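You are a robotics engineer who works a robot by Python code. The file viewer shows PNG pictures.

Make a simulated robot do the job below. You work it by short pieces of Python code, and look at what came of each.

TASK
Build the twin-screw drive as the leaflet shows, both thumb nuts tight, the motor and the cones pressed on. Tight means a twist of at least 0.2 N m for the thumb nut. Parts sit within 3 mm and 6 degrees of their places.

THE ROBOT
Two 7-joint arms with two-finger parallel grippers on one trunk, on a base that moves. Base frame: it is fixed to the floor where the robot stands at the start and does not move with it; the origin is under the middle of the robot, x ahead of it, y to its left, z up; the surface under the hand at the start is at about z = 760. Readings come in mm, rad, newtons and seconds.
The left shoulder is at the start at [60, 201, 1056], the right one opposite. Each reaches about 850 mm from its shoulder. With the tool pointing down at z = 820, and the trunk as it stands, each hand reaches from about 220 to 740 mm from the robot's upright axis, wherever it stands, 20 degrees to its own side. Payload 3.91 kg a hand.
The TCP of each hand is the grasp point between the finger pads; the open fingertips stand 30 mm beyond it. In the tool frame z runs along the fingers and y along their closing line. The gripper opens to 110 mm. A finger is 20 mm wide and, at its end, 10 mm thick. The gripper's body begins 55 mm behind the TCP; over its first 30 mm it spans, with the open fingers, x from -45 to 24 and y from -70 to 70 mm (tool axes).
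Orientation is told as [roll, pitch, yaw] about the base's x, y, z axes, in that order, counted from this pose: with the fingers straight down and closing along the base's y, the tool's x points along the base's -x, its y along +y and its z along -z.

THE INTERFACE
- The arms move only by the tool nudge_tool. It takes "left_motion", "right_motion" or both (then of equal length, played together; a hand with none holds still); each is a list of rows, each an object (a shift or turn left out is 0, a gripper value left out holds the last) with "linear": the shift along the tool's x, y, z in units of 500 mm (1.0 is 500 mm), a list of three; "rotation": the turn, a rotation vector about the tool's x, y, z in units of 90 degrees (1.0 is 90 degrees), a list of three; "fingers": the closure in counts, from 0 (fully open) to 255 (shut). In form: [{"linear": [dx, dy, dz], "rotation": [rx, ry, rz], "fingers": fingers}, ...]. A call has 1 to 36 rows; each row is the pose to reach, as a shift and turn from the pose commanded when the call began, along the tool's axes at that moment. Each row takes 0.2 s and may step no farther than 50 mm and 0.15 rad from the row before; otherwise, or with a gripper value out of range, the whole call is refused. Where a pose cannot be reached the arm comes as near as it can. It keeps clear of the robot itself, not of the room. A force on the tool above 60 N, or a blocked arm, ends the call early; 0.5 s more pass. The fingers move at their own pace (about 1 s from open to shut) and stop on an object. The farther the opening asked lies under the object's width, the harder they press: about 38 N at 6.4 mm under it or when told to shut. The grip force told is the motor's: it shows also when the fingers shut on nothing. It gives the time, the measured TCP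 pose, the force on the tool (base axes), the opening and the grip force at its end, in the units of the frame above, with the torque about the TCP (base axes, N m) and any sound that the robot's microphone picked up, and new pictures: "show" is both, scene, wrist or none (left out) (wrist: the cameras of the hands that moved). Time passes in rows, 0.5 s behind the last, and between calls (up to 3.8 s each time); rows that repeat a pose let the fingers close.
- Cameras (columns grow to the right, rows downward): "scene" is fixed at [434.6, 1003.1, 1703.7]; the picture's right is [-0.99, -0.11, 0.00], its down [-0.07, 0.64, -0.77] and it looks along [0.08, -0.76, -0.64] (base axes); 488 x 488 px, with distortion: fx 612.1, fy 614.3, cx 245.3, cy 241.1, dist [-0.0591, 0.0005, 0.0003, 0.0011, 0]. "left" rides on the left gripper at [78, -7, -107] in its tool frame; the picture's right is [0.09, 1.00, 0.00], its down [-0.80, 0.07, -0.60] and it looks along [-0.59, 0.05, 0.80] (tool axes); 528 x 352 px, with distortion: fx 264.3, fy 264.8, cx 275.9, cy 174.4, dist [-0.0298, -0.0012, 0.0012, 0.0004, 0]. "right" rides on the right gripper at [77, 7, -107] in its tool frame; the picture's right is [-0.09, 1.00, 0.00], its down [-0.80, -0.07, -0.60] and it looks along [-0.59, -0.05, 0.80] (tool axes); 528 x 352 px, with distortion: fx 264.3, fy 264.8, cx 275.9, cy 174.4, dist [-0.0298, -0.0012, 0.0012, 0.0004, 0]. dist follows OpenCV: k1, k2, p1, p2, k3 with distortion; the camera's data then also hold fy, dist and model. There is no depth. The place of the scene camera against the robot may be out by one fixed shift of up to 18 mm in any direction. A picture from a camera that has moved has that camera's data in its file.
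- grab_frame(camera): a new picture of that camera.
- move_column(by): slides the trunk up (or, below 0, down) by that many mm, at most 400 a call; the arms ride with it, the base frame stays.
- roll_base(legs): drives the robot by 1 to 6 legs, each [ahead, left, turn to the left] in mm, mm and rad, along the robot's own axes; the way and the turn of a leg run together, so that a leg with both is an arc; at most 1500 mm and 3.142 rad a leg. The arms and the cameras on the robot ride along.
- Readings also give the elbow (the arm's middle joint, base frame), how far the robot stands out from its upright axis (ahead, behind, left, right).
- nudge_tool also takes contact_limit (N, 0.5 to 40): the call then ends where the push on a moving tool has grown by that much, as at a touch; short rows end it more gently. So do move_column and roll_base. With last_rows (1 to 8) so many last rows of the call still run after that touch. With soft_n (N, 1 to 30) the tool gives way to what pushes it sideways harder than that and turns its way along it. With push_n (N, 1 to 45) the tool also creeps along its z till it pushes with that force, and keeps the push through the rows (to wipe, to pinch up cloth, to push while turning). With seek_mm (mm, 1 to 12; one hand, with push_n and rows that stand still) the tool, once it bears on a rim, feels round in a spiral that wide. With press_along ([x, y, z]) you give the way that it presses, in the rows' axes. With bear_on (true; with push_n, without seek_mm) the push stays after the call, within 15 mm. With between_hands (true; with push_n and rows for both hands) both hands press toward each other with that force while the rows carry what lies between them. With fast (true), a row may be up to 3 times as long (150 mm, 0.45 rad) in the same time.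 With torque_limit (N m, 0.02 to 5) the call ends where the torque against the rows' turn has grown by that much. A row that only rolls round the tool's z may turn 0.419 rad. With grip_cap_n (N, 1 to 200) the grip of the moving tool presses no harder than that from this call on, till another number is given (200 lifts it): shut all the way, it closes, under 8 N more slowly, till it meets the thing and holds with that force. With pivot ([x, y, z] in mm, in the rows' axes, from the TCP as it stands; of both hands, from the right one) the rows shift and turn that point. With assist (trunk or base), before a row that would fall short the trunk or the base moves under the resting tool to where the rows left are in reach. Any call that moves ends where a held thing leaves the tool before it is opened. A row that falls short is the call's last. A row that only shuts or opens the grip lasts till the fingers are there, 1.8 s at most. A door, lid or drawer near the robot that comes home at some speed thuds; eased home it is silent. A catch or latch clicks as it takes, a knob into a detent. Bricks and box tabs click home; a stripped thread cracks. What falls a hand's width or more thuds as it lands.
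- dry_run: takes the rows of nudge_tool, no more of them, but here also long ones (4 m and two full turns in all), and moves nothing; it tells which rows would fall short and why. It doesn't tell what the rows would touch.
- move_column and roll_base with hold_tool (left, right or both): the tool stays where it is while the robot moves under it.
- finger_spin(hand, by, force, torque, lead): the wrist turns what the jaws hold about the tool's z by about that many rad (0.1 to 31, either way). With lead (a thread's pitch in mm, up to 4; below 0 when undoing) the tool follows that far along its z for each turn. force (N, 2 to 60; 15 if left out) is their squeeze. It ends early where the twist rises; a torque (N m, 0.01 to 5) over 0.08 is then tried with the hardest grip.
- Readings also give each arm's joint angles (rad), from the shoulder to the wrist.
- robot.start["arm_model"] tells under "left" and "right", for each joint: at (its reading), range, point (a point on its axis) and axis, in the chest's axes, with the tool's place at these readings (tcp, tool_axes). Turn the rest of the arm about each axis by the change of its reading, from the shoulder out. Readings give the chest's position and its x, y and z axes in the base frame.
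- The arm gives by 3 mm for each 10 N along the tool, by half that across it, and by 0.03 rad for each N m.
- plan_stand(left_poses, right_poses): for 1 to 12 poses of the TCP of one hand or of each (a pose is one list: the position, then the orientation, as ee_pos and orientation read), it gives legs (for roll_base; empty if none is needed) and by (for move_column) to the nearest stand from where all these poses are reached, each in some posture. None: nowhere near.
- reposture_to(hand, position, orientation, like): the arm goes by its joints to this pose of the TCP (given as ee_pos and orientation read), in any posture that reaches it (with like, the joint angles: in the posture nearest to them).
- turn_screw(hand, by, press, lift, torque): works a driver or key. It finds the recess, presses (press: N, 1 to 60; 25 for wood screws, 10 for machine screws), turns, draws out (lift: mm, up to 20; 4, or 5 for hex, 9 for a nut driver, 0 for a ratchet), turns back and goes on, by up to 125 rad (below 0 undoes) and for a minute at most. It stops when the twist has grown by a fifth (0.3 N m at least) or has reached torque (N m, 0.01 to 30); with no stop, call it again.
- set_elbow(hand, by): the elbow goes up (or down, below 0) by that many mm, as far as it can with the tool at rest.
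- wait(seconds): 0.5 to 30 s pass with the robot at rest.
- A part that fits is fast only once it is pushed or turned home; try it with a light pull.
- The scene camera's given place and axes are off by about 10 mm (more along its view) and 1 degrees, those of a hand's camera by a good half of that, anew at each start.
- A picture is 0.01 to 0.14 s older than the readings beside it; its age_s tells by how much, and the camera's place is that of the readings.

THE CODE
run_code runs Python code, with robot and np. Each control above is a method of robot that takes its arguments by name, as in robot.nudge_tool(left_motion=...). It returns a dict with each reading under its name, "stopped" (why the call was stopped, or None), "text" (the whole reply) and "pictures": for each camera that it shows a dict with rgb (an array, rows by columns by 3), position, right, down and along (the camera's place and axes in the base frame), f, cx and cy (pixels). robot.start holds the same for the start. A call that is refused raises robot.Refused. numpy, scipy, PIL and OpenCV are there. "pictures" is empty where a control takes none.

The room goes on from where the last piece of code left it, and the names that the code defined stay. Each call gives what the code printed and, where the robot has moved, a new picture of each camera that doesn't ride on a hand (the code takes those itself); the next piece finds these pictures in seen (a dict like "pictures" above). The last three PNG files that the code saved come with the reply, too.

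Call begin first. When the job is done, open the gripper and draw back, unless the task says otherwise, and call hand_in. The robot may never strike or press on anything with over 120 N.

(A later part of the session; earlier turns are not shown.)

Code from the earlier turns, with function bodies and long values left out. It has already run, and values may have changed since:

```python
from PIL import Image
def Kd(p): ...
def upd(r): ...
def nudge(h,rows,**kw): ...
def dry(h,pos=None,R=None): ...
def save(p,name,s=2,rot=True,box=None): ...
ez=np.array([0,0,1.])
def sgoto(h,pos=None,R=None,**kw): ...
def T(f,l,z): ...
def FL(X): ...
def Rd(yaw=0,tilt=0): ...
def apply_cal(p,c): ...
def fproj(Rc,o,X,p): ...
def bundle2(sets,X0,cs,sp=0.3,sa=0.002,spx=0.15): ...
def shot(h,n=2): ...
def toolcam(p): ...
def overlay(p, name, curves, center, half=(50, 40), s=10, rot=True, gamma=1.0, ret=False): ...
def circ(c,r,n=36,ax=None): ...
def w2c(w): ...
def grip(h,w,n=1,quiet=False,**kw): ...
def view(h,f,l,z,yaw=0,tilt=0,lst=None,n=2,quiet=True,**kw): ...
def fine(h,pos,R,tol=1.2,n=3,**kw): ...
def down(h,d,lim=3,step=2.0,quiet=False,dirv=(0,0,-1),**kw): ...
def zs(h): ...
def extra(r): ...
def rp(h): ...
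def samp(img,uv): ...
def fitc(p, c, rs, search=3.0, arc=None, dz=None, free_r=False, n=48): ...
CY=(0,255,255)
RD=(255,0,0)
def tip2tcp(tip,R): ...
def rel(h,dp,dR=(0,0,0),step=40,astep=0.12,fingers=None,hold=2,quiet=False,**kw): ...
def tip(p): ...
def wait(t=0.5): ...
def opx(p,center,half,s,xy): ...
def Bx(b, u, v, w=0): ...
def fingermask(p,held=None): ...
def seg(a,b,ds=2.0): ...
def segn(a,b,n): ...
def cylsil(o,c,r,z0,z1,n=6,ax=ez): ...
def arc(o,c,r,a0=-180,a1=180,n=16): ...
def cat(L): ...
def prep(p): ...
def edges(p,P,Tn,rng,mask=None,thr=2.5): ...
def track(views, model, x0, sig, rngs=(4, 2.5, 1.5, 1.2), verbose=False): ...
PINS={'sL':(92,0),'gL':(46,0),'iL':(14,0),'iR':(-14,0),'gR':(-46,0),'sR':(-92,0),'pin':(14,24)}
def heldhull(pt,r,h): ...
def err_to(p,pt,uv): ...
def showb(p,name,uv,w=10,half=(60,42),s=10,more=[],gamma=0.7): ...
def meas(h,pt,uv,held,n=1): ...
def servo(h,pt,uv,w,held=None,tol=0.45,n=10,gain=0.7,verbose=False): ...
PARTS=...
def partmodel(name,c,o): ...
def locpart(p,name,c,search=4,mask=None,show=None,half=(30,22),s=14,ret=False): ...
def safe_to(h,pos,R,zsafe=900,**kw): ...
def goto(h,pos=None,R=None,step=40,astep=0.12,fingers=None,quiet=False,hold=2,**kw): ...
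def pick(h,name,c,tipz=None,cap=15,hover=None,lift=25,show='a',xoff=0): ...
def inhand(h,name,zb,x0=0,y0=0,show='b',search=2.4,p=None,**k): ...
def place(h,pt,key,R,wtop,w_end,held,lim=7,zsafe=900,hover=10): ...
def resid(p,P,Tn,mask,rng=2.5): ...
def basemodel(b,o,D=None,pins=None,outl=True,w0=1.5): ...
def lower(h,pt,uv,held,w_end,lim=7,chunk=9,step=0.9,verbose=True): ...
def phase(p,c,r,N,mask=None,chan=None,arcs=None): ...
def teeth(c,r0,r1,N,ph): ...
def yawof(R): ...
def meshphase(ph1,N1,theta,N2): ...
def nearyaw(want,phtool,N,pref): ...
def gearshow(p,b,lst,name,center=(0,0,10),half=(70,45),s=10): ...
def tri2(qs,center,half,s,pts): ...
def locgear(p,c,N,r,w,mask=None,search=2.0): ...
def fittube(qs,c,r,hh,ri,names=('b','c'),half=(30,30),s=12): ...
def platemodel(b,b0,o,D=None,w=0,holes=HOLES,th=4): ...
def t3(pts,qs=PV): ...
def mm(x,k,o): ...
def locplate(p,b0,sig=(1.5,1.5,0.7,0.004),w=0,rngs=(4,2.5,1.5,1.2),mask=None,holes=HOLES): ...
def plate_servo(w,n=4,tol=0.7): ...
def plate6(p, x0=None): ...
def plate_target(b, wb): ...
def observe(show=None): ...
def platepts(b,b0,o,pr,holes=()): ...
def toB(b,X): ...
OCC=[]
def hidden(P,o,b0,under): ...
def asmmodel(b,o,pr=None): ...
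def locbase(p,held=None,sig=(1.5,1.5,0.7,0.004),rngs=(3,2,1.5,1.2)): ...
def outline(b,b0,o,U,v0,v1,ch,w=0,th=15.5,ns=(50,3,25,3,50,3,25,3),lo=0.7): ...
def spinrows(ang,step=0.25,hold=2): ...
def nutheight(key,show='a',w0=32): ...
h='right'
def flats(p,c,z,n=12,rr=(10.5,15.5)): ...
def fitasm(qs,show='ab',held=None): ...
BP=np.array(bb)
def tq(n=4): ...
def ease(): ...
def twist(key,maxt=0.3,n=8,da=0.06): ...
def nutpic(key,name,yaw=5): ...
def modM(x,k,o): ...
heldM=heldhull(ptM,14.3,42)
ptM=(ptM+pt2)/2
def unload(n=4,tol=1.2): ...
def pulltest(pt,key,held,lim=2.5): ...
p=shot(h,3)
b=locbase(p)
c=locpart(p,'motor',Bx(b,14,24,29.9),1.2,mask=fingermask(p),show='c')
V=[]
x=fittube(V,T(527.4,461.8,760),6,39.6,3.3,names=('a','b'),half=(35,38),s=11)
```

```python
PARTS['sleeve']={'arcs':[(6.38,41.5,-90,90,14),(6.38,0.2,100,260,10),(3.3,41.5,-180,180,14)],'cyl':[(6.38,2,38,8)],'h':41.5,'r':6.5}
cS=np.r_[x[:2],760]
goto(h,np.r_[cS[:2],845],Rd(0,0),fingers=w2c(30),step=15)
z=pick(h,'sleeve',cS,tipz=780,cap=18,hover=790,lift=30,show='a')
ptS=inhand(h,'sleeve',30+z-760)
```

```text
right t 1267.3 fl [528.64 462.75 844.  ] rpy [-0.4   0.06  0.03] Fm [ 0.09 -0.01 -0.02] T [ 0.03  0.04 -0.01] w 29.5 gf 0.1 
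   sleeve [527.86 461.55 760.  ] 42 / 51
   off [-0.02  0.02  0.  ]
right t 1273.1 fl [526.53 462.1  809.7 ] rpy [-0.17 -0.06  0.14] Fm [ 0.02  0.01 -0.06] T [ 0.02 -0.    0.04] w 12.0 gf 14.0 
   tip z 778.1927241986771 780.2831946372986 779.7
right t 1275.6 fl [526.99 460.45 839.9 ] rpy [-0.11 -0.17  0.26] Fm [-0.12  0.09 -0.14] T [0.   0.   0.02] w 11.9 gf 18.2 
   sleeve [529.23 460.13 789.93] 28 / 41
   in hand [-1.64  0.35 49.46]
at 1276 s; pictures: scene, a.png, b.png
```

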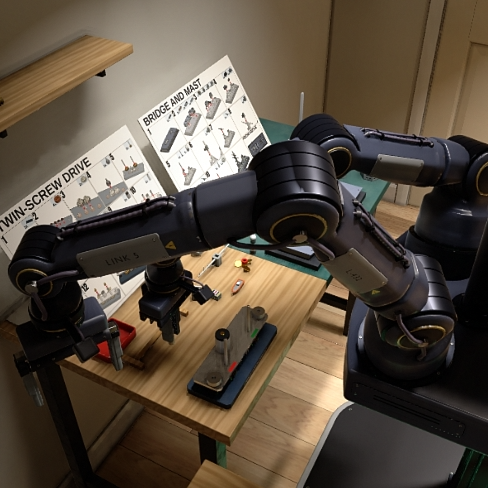

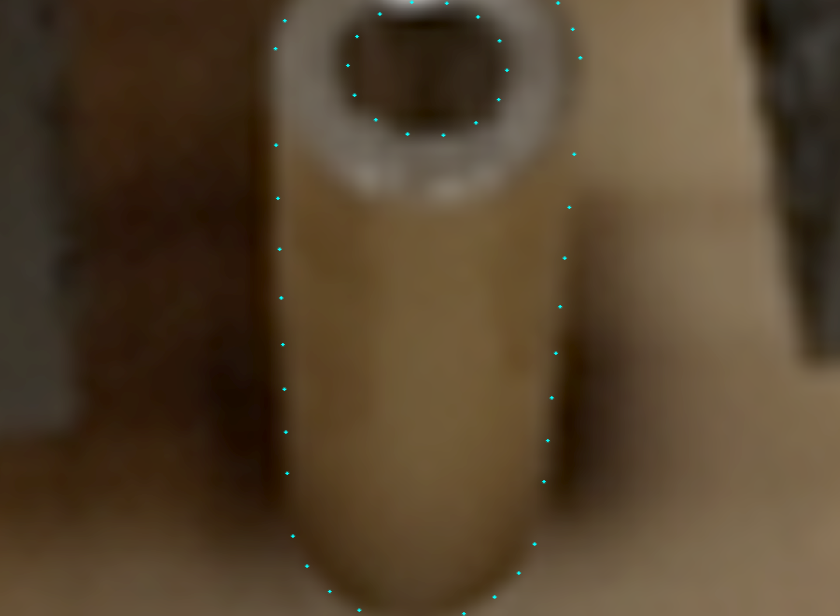

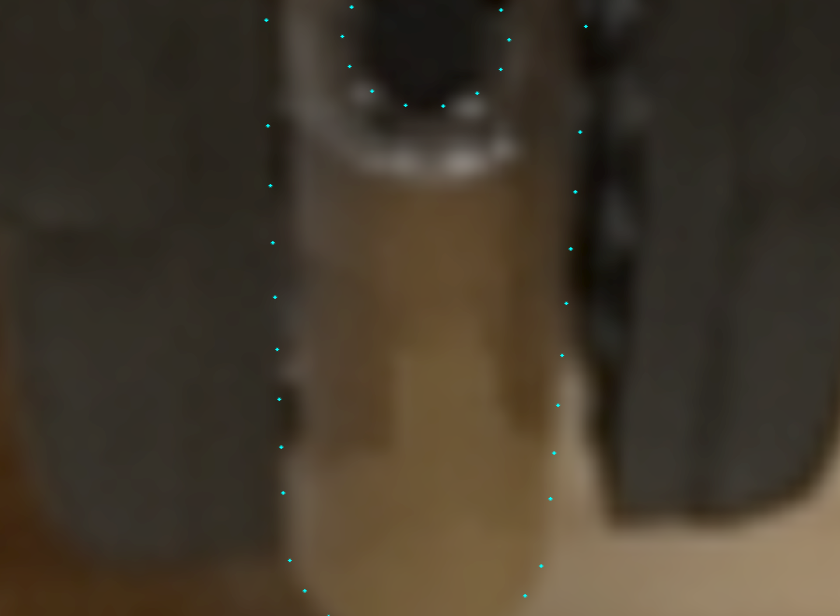

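```python
heldS=heldhull(ptS,7,42)
goto(h,T(520,462,945),None,step=20,quiet=True)
V=[]
view(h,430,425,945,0,0,V,4)
view(h,425,405,945,-40,0,V,4)
view(h,425,445,945,40,0,V,4)
for q in V: b=locbase(q,heldS); print(b,q['info']['inl'],q['info']['n'])
def shaftmod(b,o,u0,d,w0=40,w1=96,n=10,wt=99):
    # d = tip du,dv, foot du,dv
    L=[]
    for w in np.linspace(w0,w1,n):
        t=(w-30)/69; c=Bx(b,u0+d[2]+(d[0]-d[2])*t,d[3]+(d[1]-d[3])*t,0)
        L+=cylsil(o,c,3.0,w,w,1)
    L.append(arc(o,Bx(b,u0+d[0],d[1],wt),2.0,-180,180,12))
    return cat(L)
def fitshaft(V,u0,held,names='abc',w0=40):
    x,info=track([(q,fingermask(q,held)) for q in V],lambda x,k,o: shaftmod(V[k]['base'],o,u0,x[:4],w0,wt=x[4]),np.r_[0,0,0,0,99],np.r_[1,1,.5,.5,1],(3,2,1.5,1.2))
    print('shaft',u0,x,info['inl'],info['n'],info['sd'])
    ims=[overlay(q,None,[(shaftmod(q['base'],q['position'],u0,x[:4],w0,wt=x[4])[0],CY)],Bx(q['base'],u0,0,80),(28,36),8,gamma=0.7) for q in V]
    Image.fromarray(np.hstack(ims)).save(names[0]+'.png'); return x
sL=fitshaft(V,46,heldS,'a'); sR=fitshaft(V,-46,heldS,'b')
save(V[0],'c',2)
```

```text
[404.54 422.11 775.07   0.02] 131 186
[404.1  423.35 774.17   0.02] 142 162
[405.03 422.6  773.55   0.02] 139 187
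code37:23: RuntimeWarning: invalid value encountered in divide
  return a+np.outer(t,b-a),np.tile((b-a)/np.linalg.norm(b-a),(n,1))
shaft 46 [ 0.12 -0.25  0.    0.   98.7 ] 20 32 [0.17 0.21 0.5  0.5  0.64]
shaft -46 [-0.83 -0.78  0.    0.   99.25] 22 32 [0.17 0.15 0.5  0.5  0.53]
at 1284 s; pictures: scene, a.png, b.png, c.png
```

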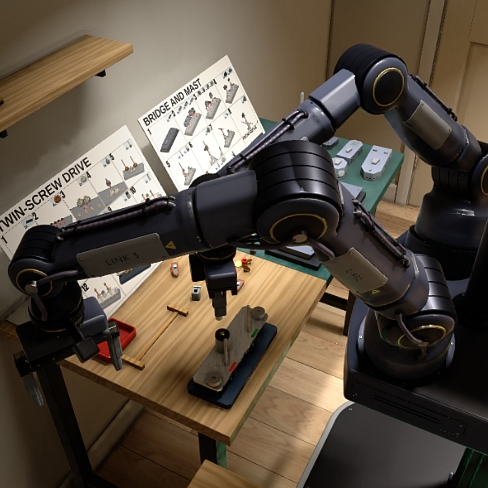

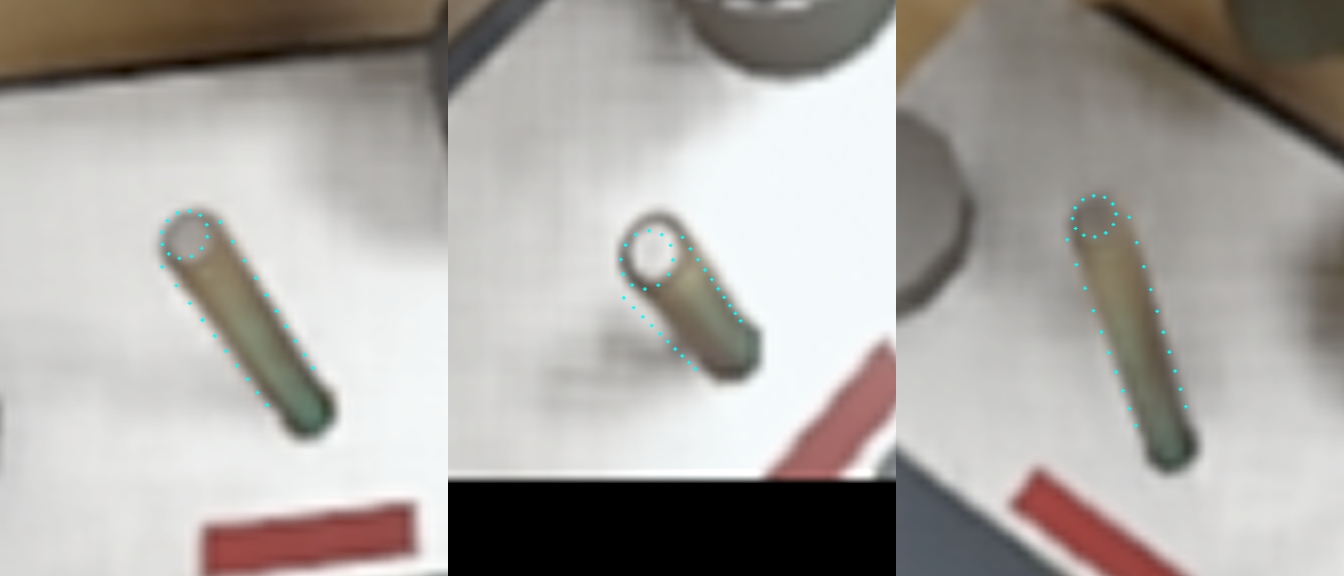

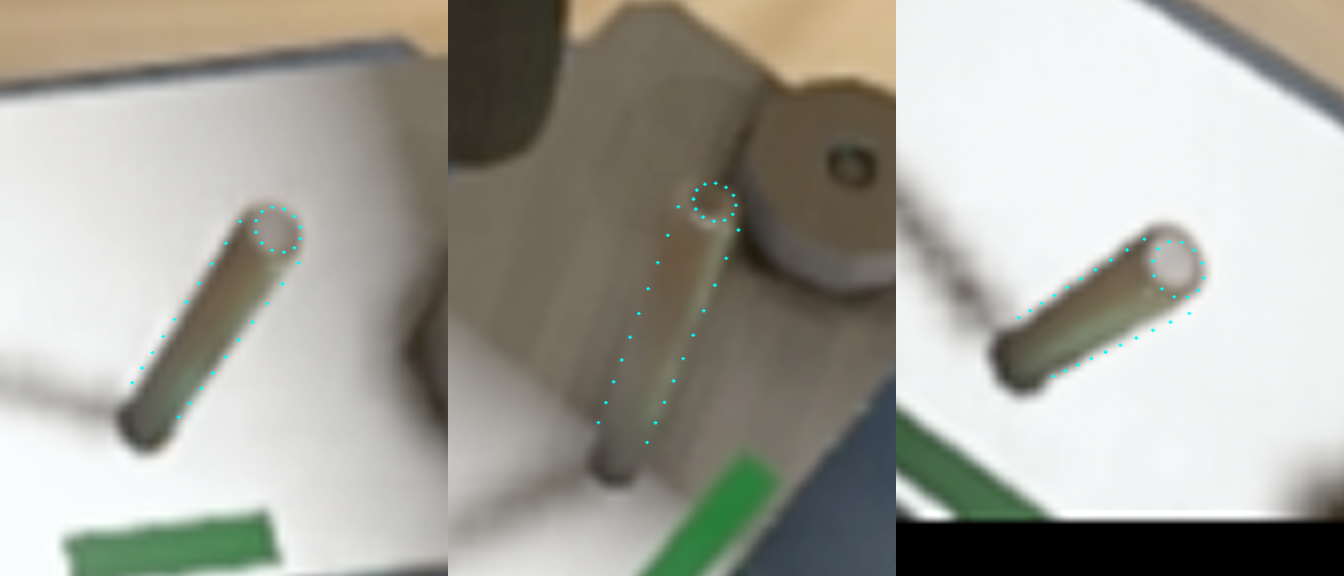

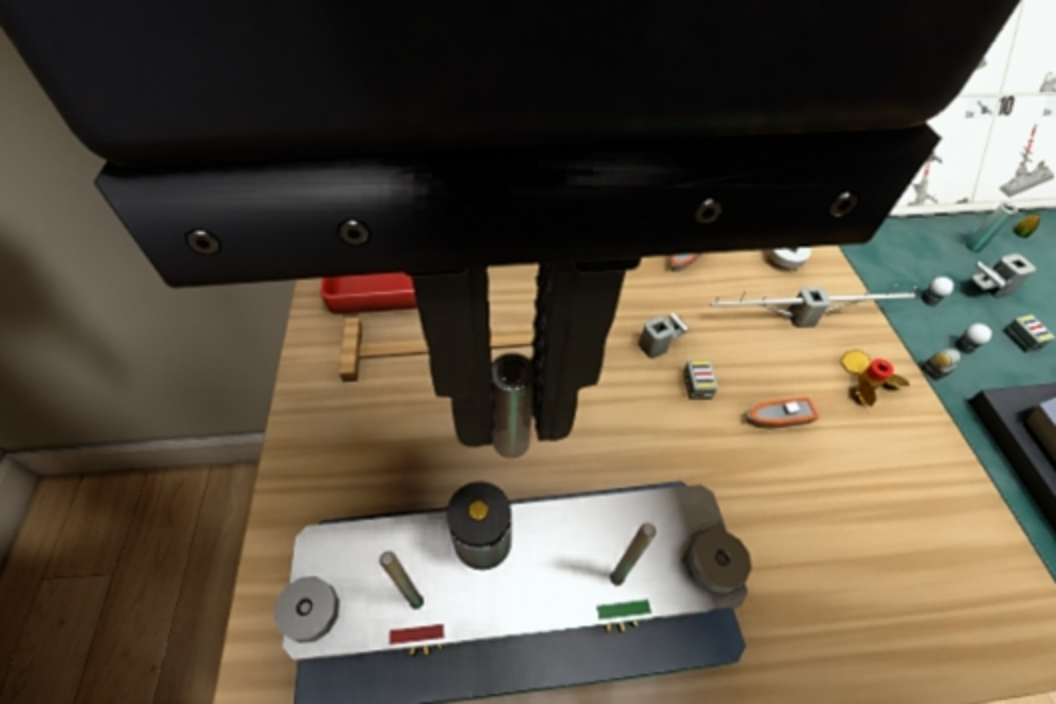

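```python
def shaftmod(b,o,u0,d,w0=40,w1=96,n=6,wt=99):
    L=[]
    for w in np.linspace(w0,w1-3,n):
        t=(w+1.5-30)/69; c=Bx(b,u0+d[2]+(d[0]-d[2])*t,d[3]+(d[1]-d[3])*t,0)
        L+=cylsil(o,c,2.95,w,w+3,2)
    L.append(arc(o,Bx(b,u0+d[0],d[1],wt-1),2.95,-70,70,6))
    return cat(L)
sL=fitshaft(V,46,heldS,'a'); sR=fitshaft(V,-46,heldS,'b')
showb(V[0],'c',(0,0),30,(140,70),5)
```

```text
shaft 46 [-0.63 -0.56 -0.32 -0.34 98.95] 80 90 [0.09 0.13 0.13 0.19 0.4 ]
shaft -46 [-0.14 -0.75 -0.35 -0.42 99.09] 78 81 [0.14 0.15 0.26 0.3  0.48]
at 1284 s; pictures: a.png, b.png, c.png
```

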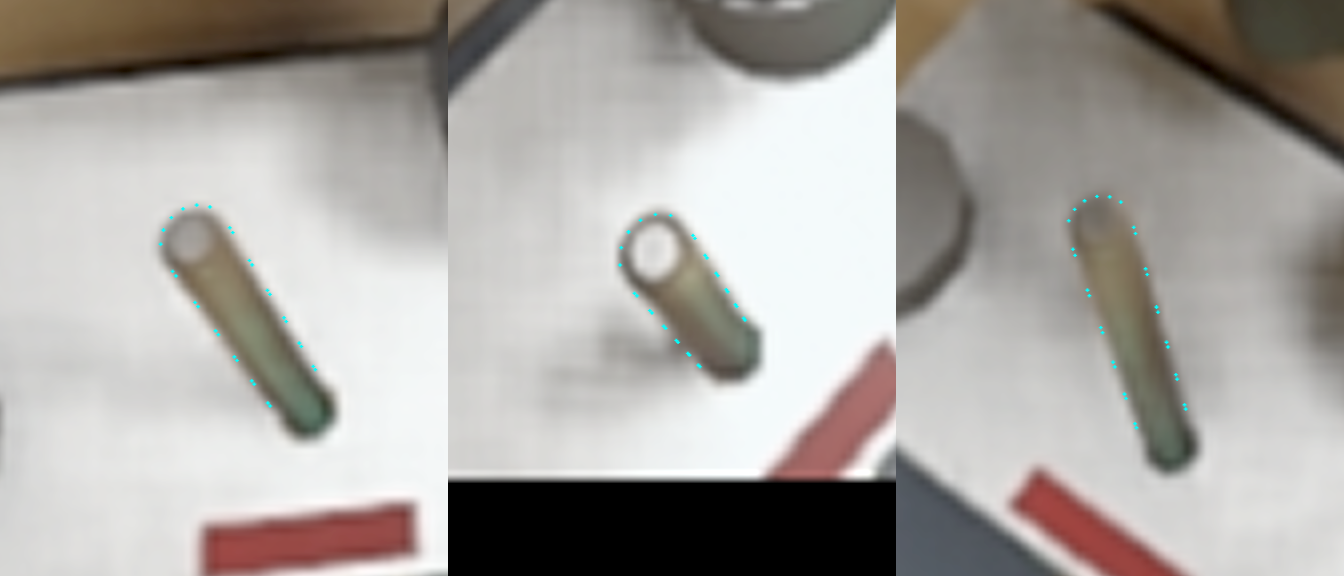

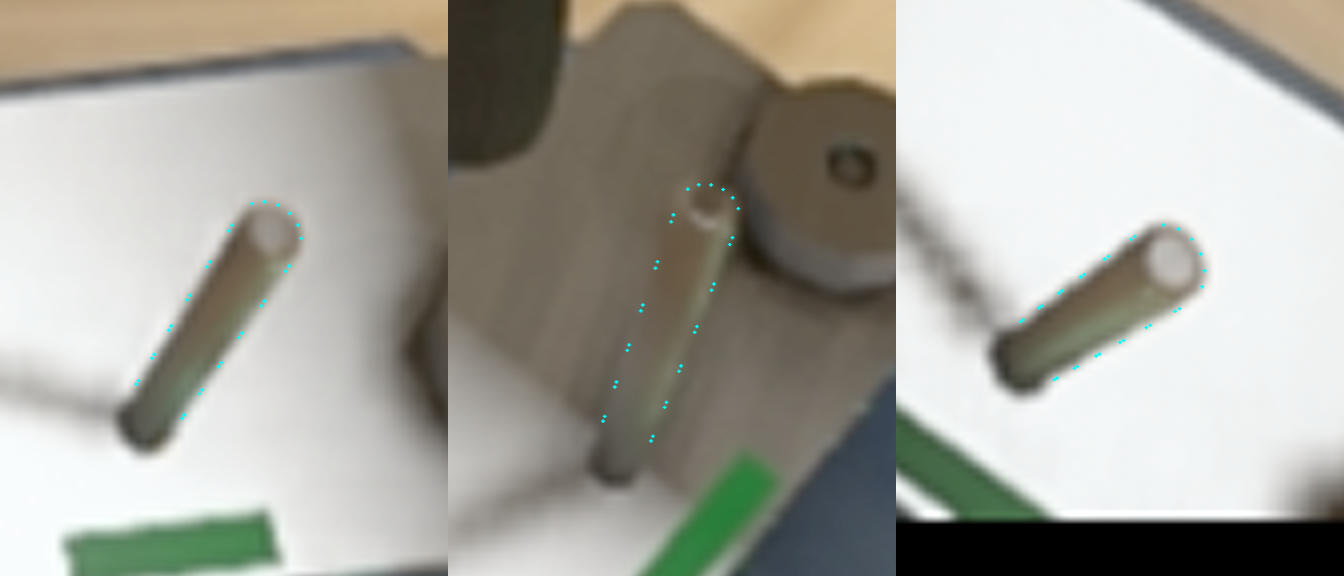

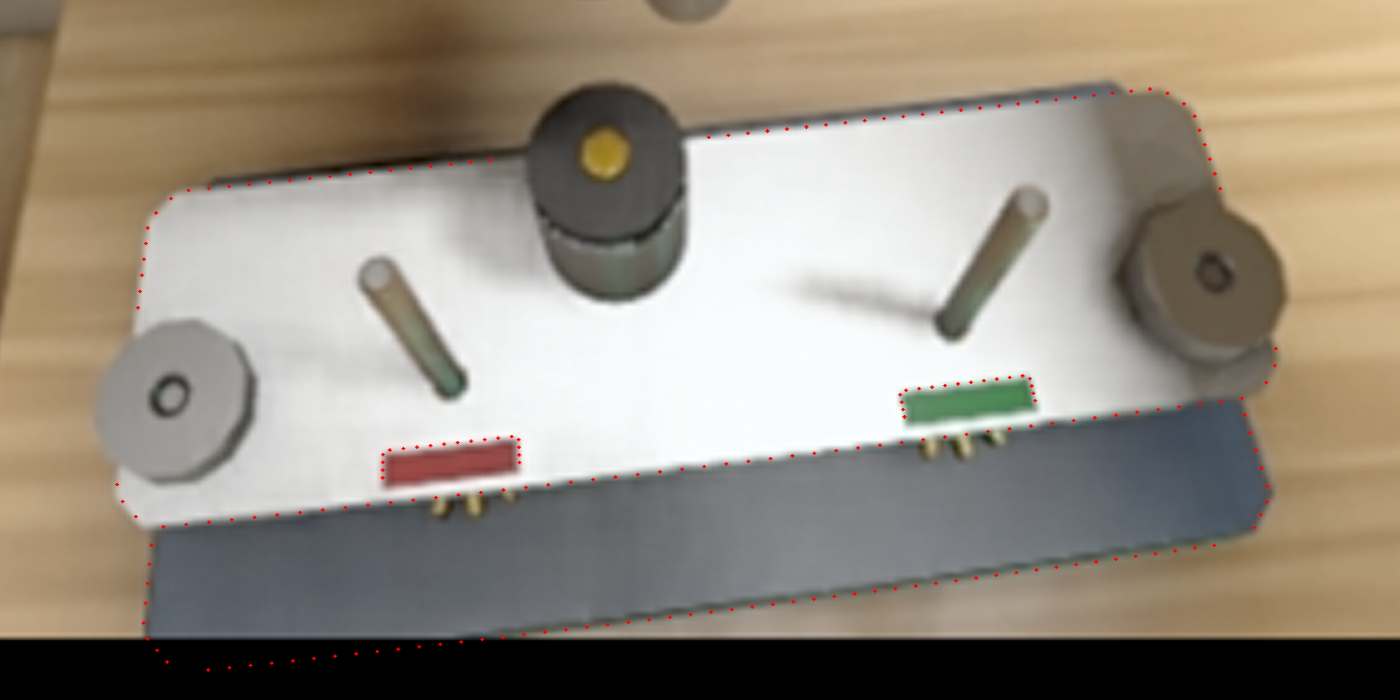

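```python
def fitheld(qs,pt,r,hh,ri,name='a',half=(22,42),s=9,gamma=0.6):
    def mod(x,k,o):
        q=qs[k]; f=q['tcp']+q['R']@np.array([x[0],x[1],pt[2]]); t=q['tcp']+q['R']@np.array([x[2],x[3],pt[2]-hh])
        L=[arc(o,f+0.2*ez,r,100,260,14),arc(o,t,r,-55,55,8),arc(o,t,ri,-180,180,14)]
        for a in (0.05,0.2): L+=cylsil(o,f+(t-f)*a,r,0,3,2)
        return cat(L)
    x,info=track([(q,None) for q in qs],mod,np.r_[pt[:2],pt[:2]],[1,.4,1,.4],(2.5,1.5,1.2))
    print('held foot',x[:2],'top',x[2:],info['inl'],info['n'])
    ims=[overlay(q,None,[(mod(x,k,q['position'])[0],CY)],q['tcp']+q['R']@np.array([pt[0],0,pt[2]-hh/2-2]),half,s,gamma=gamma) for k,q in enumerate(qs)]
    Image.fromarray(np.hstack(ims)).save(name+'.png'); return x
ptS[2]=49.8
xs=fitheld(V,ptS,6.3,41.5,3.3)
```

```text
held foot [-1.66  0.16] top [-1.86  0.12] 78 99
at 1284 s; pictures: a.png
```

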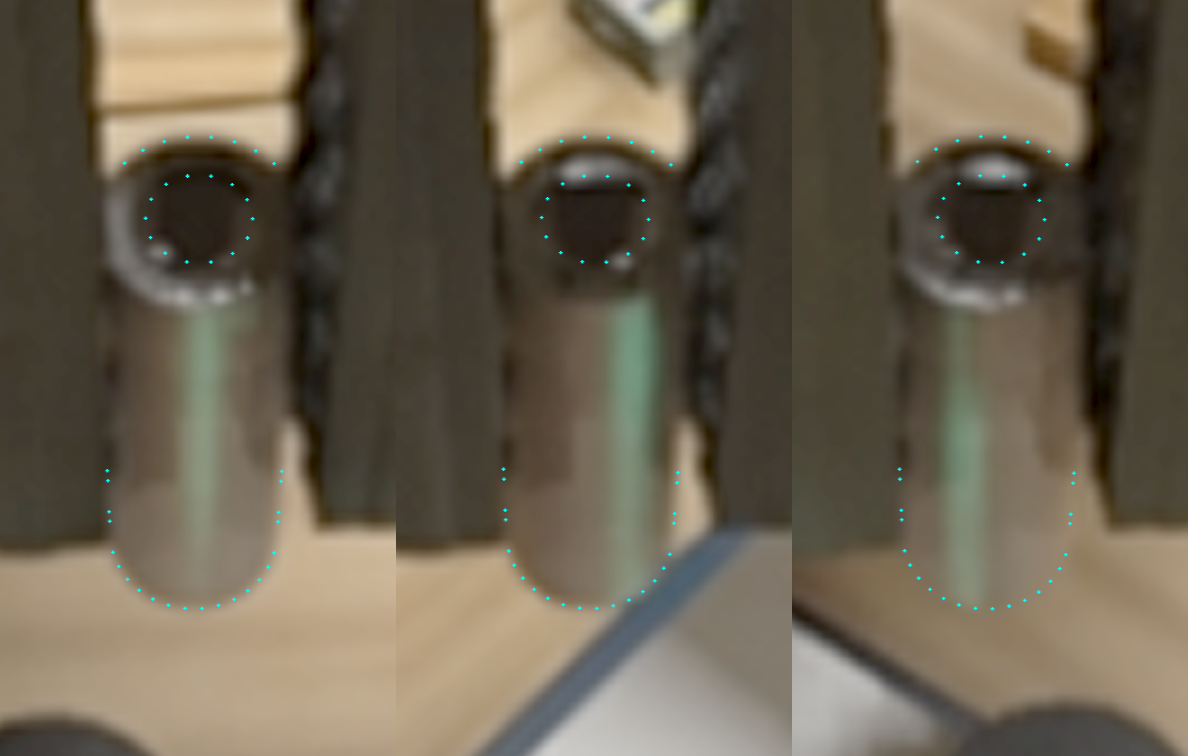

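```python
ptS=np.array([-1.7,0.15,49.8]); heldS=heldhull(ptS,7,42)
PINS['tL']=(45.45,-0.5); PINS['tR']=(-46.15,-0.7)
R=Rd(-25,0)
safe_to(h,Bx(BP,*PINS['tL'],108)-R@ptS,R,zsafe=945)
p=servo(h,ptS,PINS['tL'],101.5,heldS,tol=0.35,verbose=True)
overlay(p,'a',[(p['mod'],RD),(shaftmod(p['base'],p['position'],46,sL[:4])[0],CY)],Bx(p['base'],46,0,90),(70,55),8,gamma=0.7)
```

```text
servo [-0.58 -0.1  -6.8 ]
  servo [0.39 0.81 0.06]
  servo [ 0.43 -0.05 -0.33]
  servo [-0.15  0.31 -0.39]
  servo 3 [-0.15  0.31 -0.39] base [403.96 423.29 774.58] 1.32 137 179
at 1290 s; pictures: scene, a.png
```

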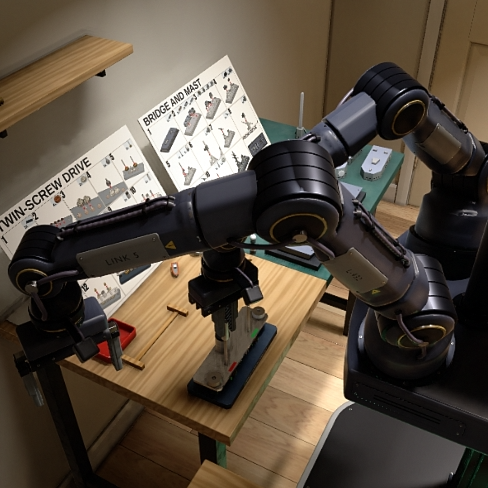

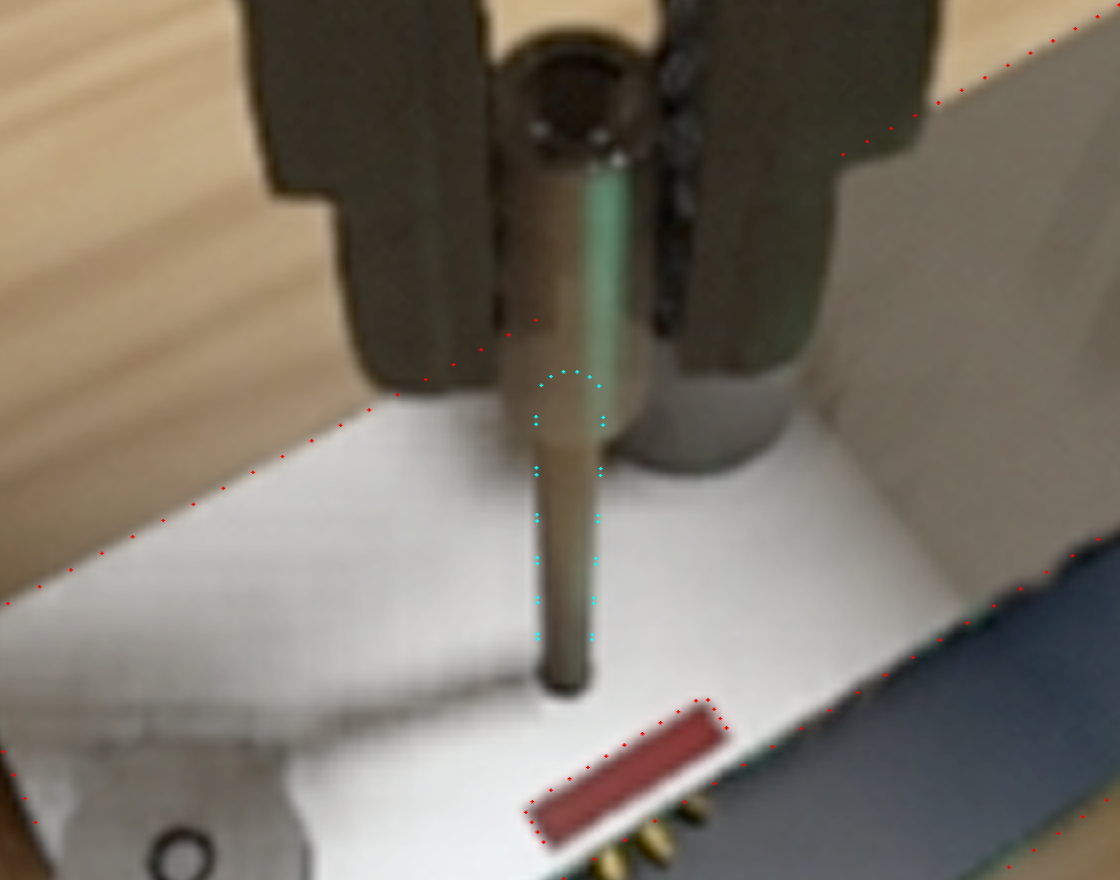

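```python
cur,p=lower(h,ptS,PINS['tL'],heldS,30,lim=5,chunk=9)
overlay(p,'a',[(p['mod'],RD)],Bx(p['base'],46,0,60),(70,55),8,gamma=0.7)
```

```text
at [ 0.8   0.52 92.63] F [0.37 0.15 0.9 ] 
   at [ 0.77  0.18 83.56] F [-0.39  0.16 -0.2 ] 
   at [ 1.86 -0.22 75.26] F [-1.75  0.04 -0.3 ] 
   at [ 0.93  0.1  65.89] F [-0.4 -0.6  0.4] 
   at [ 0.99 -0.24 57.43] F [-0.07 -0.35  0.1 ] 
   at [ 1.03 -0.18 48.2 ] F [-1.32  0.86 -0.8 ] 
   at [ 0.85 -0.   38.98] F [-2.21  0.39 -0.4 ] 
   at [ 0.38 -0.27 30.99] F [-1.8   0.45  0.5 ] 
   at [ 0.56  0.04 30.85] F [-0.26  0.11 -0.1 ] STOP
at 1311 s; pictures: scene, a.png
```

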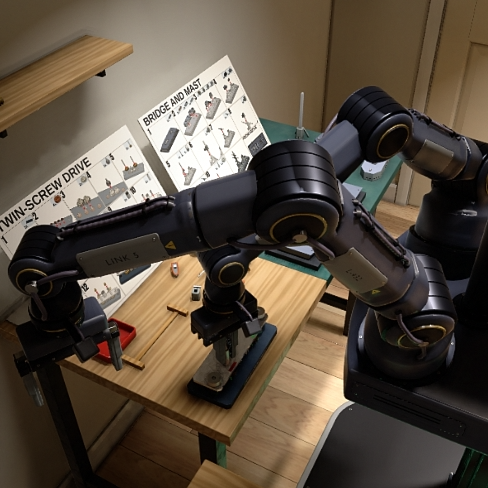

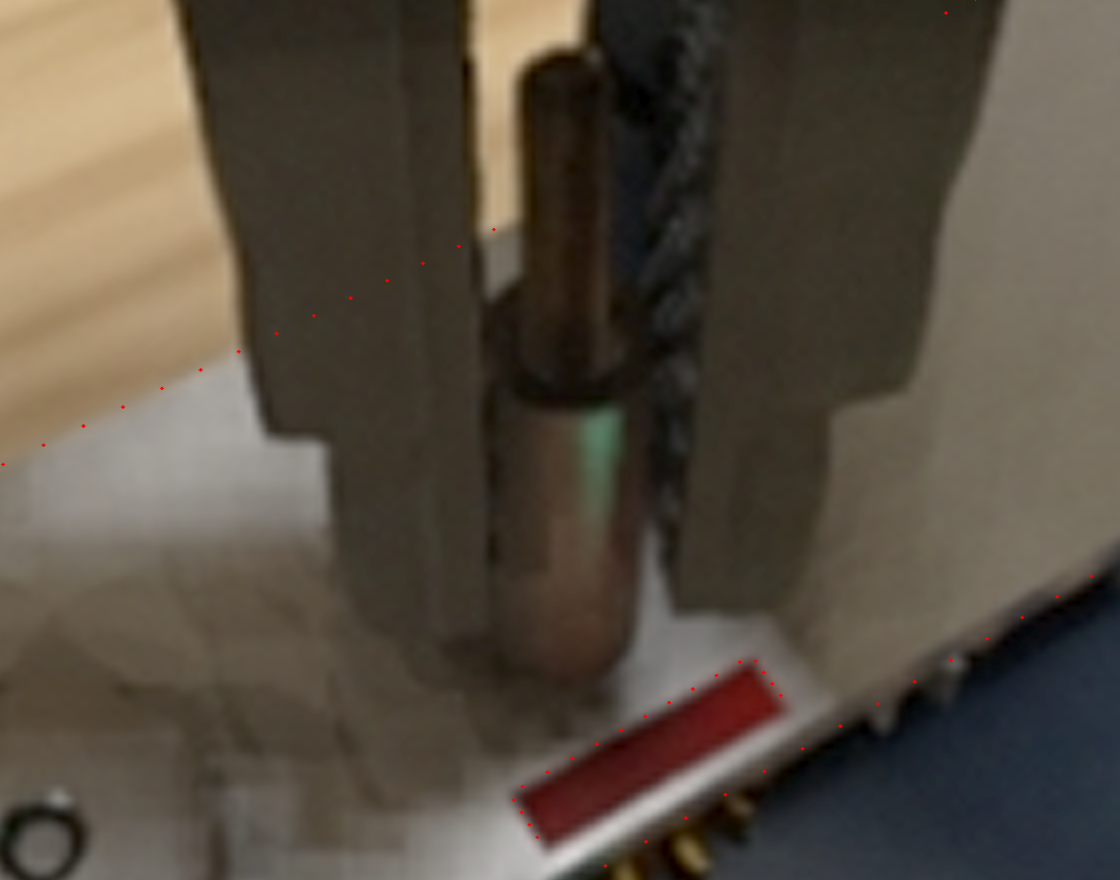

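```python
grip(h,22,n=2)
r=rel(h,[0,0,80],step=10,contact_limit=4,quiet=True)
OCC.append((46,0,6.5,30,72))
V=[]
goto(h,T(470,400,945),Rd(0,0),step=25,quiet=True)
view(h,600,60,900,0,0,None,1,fingers=w2c(30))
view(h,636,4,850,0,0,V,3)
view(h,630,-10,845,35,12,V,3)
save(V[0],'c',2)
x=fittube(V,T(648,4,760),6.38,41.5,3.3,names=('a','b'),half=(35,38),s=11)
```

```text
right t 1311.8 fl [402.84 466.92 854.5 ] rpy [  0.11   0.34 -24.78] Fm [-0.19  0.15 -0.28] T [-0.01 -0.02 -0.02] w 22.1 gf 0.1 
[647.52   4.18 760.  ] [ 6.33 42.5   1.67 -0.13  0.11 -0.12  2.37 -0.09  0.12] 34 56
at 1323 s; pictures: scene, c.png, a.png, b.png
```

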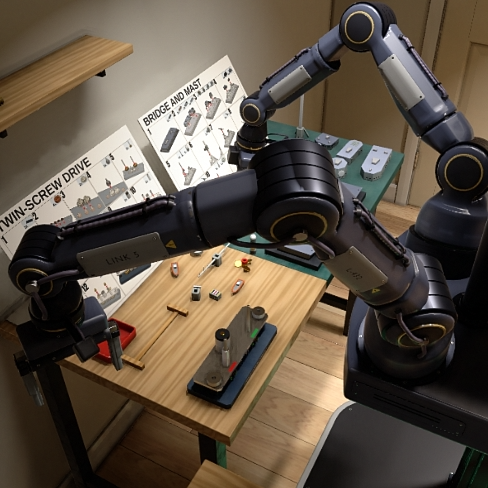

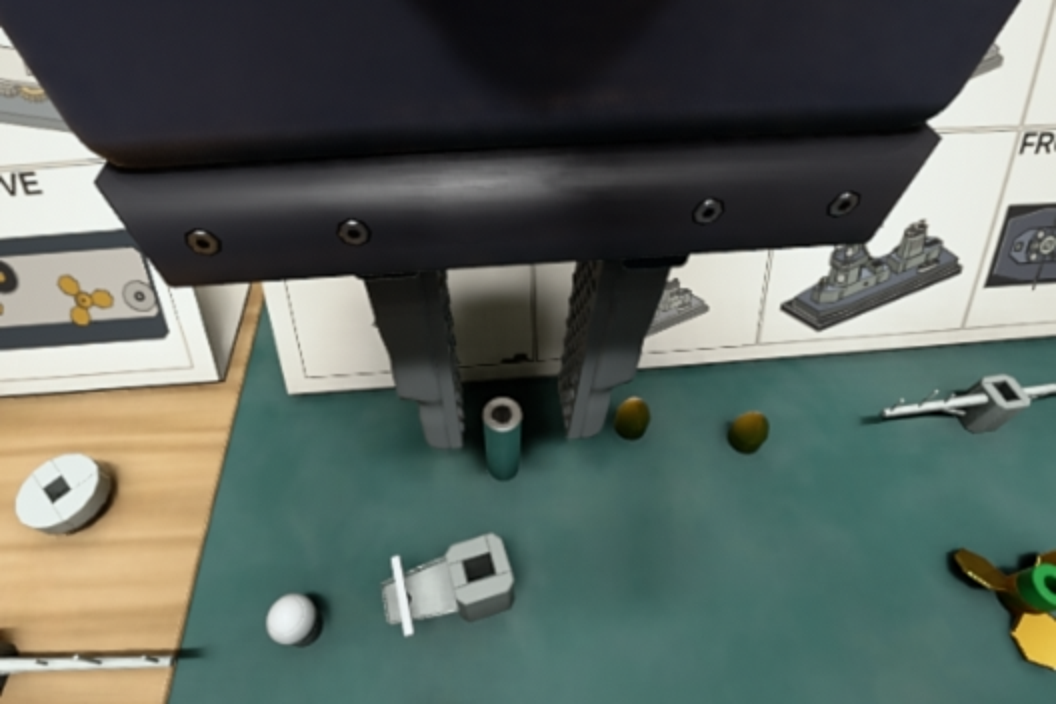

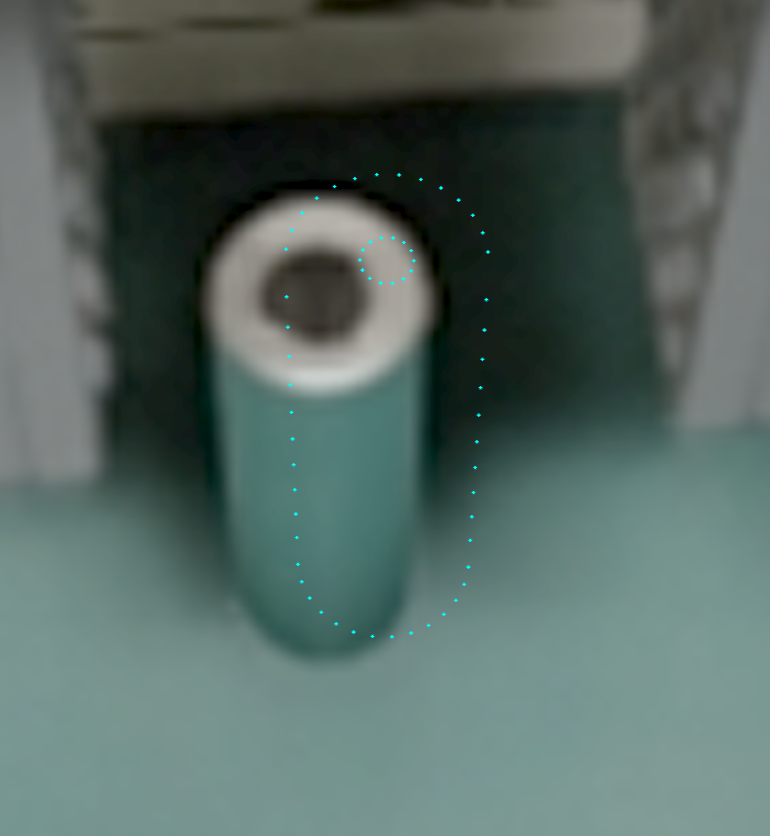

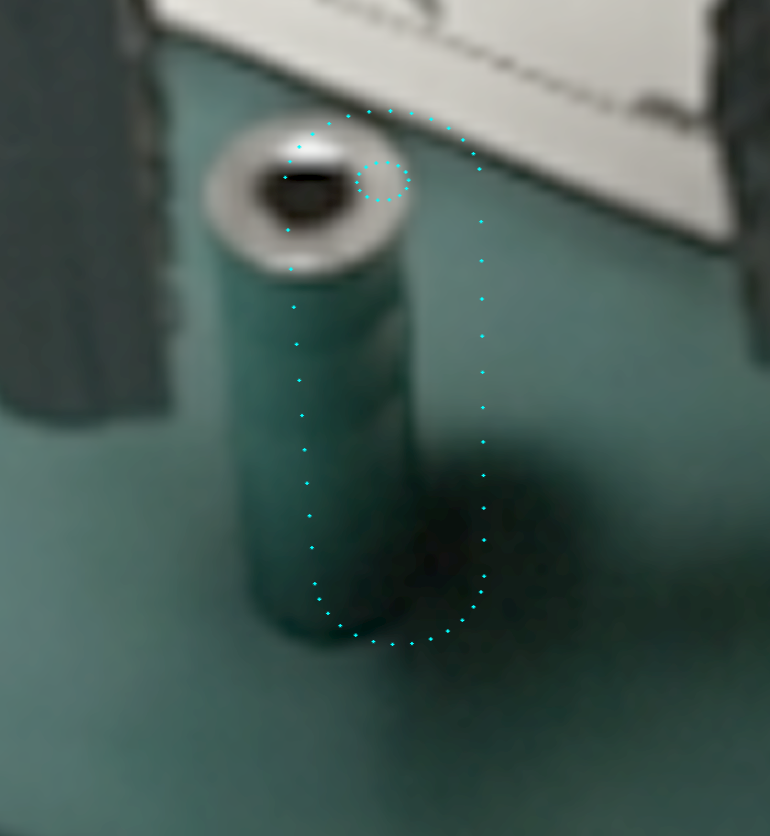

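```python
cS=locpart(V[0],'sleeve',T(646,8,760),4,mask=fingermask(V[0]))
x=fittube(V,cS,6.38,41.5,3.3,names=('c','c'),half=(35,38),s=11)
cS=np.r_[x[:2],760]
r=sgoto(h,np.r_[cS[:2],845],Rd(0,0),fingers=w2c(30),step=15)
print(dry(h,np.r_[cS[:2],808],Rd(0,0)))
z=pick(h,'sleeve',cS,tipz=780,cap=18,hover=788,lift=30,show='a')
ptS=inhand(h,'sleeve',30+z-760)
```

```text
sleeve [645.96   8.71 760.  ] 50 / 54
[646.21   8.8  760.  ] [ 6.51 41.56  3.37 -0.23 -0.01 -0.15  0.94  0.01  0.28] 103 116
right t 1324.7 fl [647.53   9.46 844.4 ] rpy [-0.11  0.    0.2 ] Fm [ 0.25 -0.26  0.22] T [0.03 0.   0.01] w 30.2 gf 0.0 
every row is in reach
   sleeve [645.29   9.5  760.  ] 44 / 52
   sleeve [646.71   8.37 760.  ] 38 / 50
   off [ 0.63 -0.1   0.  ]
right t 1332.6 fl [645.07   7.81 811.6 ] rpy [ 0.17 -0.23  0.37] Fm [ 0.13 -0.05  0.8 ] T [-0.02  0.03  0.02] w 11.9 gf 14.9 
   tip z 779.1450535540678 781.0520787534061 781.6
right t 1334.2 fl [646.19   8.49 838.2 ] rpy [ 0.17 -0.11  0.37] Fm [-0.01 -0.42 -0.1 ] T [-0.01 -0.02 -0.01] w 11.8 gf 18.3 
   sleeve [646.38   9.41 788.87] 34 / 52
   in hand [ 0.34  0.27 49.47]
at 1334 s; pictures: scene, c.png, a.png, b.png
```

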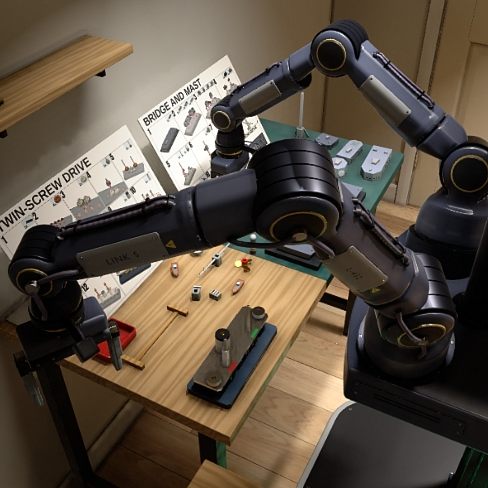

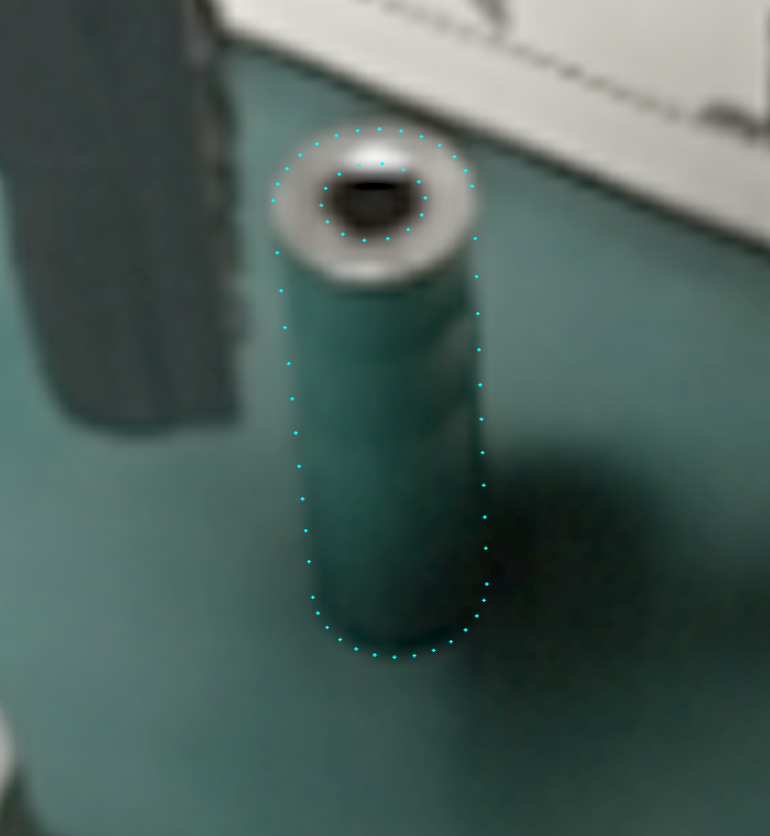

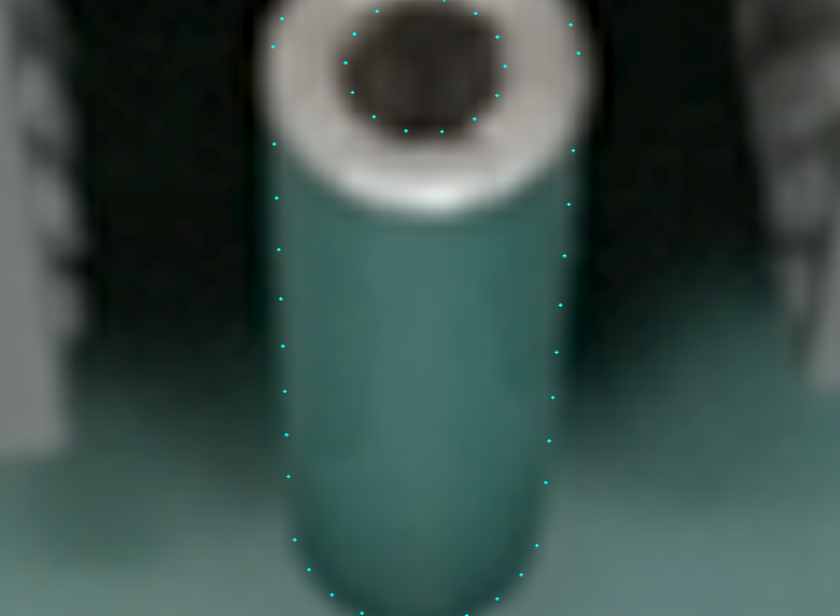

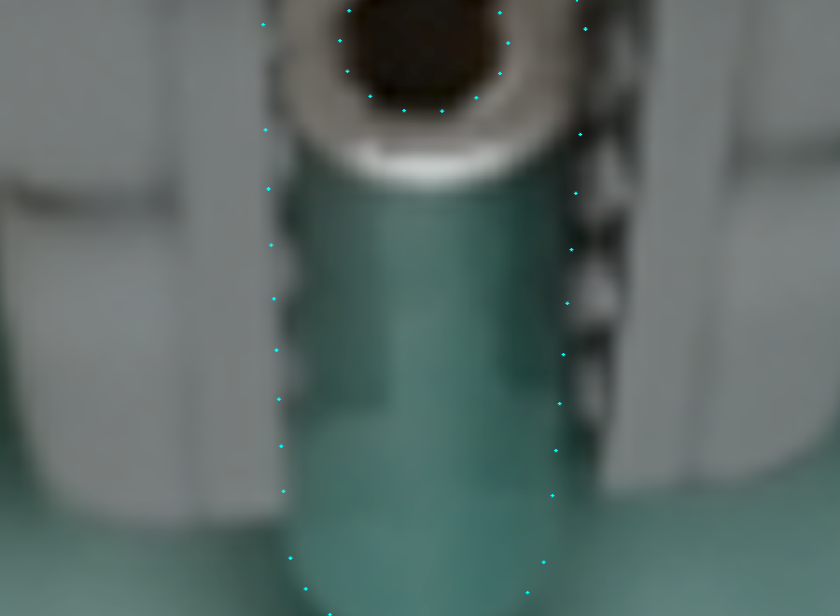

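```python
ptS[2]=50.0; heldS=heldhull(ptS,7,42)
R=Rd(10,0)
safe_to(h,T(430,365,945),R,zsafe=945)
V=[shot(h,4)]
view(h,405,376,945,10,0,V,4)
xs=fitheld(V,ptS,6.3,41.5,3.3,name='b')
ptS=np.array([(2*xs[0]+xs[2])/3,(xs[1]+xs[3])/2,50.0]); heldS=heldhull(ptS,7,42)
fine(h,Bx(BP,*PINS['tR'],108)-R@ptS,R,step=10,n=2)
p=servo(h,ptS,PINS['tR'],101.5,heldS,tol=0.35,verbose=True)
overlay(p,'a',[(p['mod'],RD),(shaftmod(p['base'],p['position'],-46,sR[:4])[0],CY)],Bx(p['base'],-46,0,90),(70,55),8,gamma=0.7)
```

```text
held foot [0.19 0.2 ] top [0.13 0.3 ] 61 72
  servo [ 0.1  -0.88 -7.56]
  servo [-0.46 -0.88 -0.03]
  servo [-0.58 -1.05 -0.22]
  servo [ 0.1   0.45 -0.28]
  servo [ 0.38 -0.92 -0.81]
  servo [ 0.1   0.13 -0.54]
  servo 5 [ 0.1   0.13 -0.54] base [405.66 422.39 774.13] 1.36 131 178
at 1345 s; pictures: scene, b.png, a.png
```

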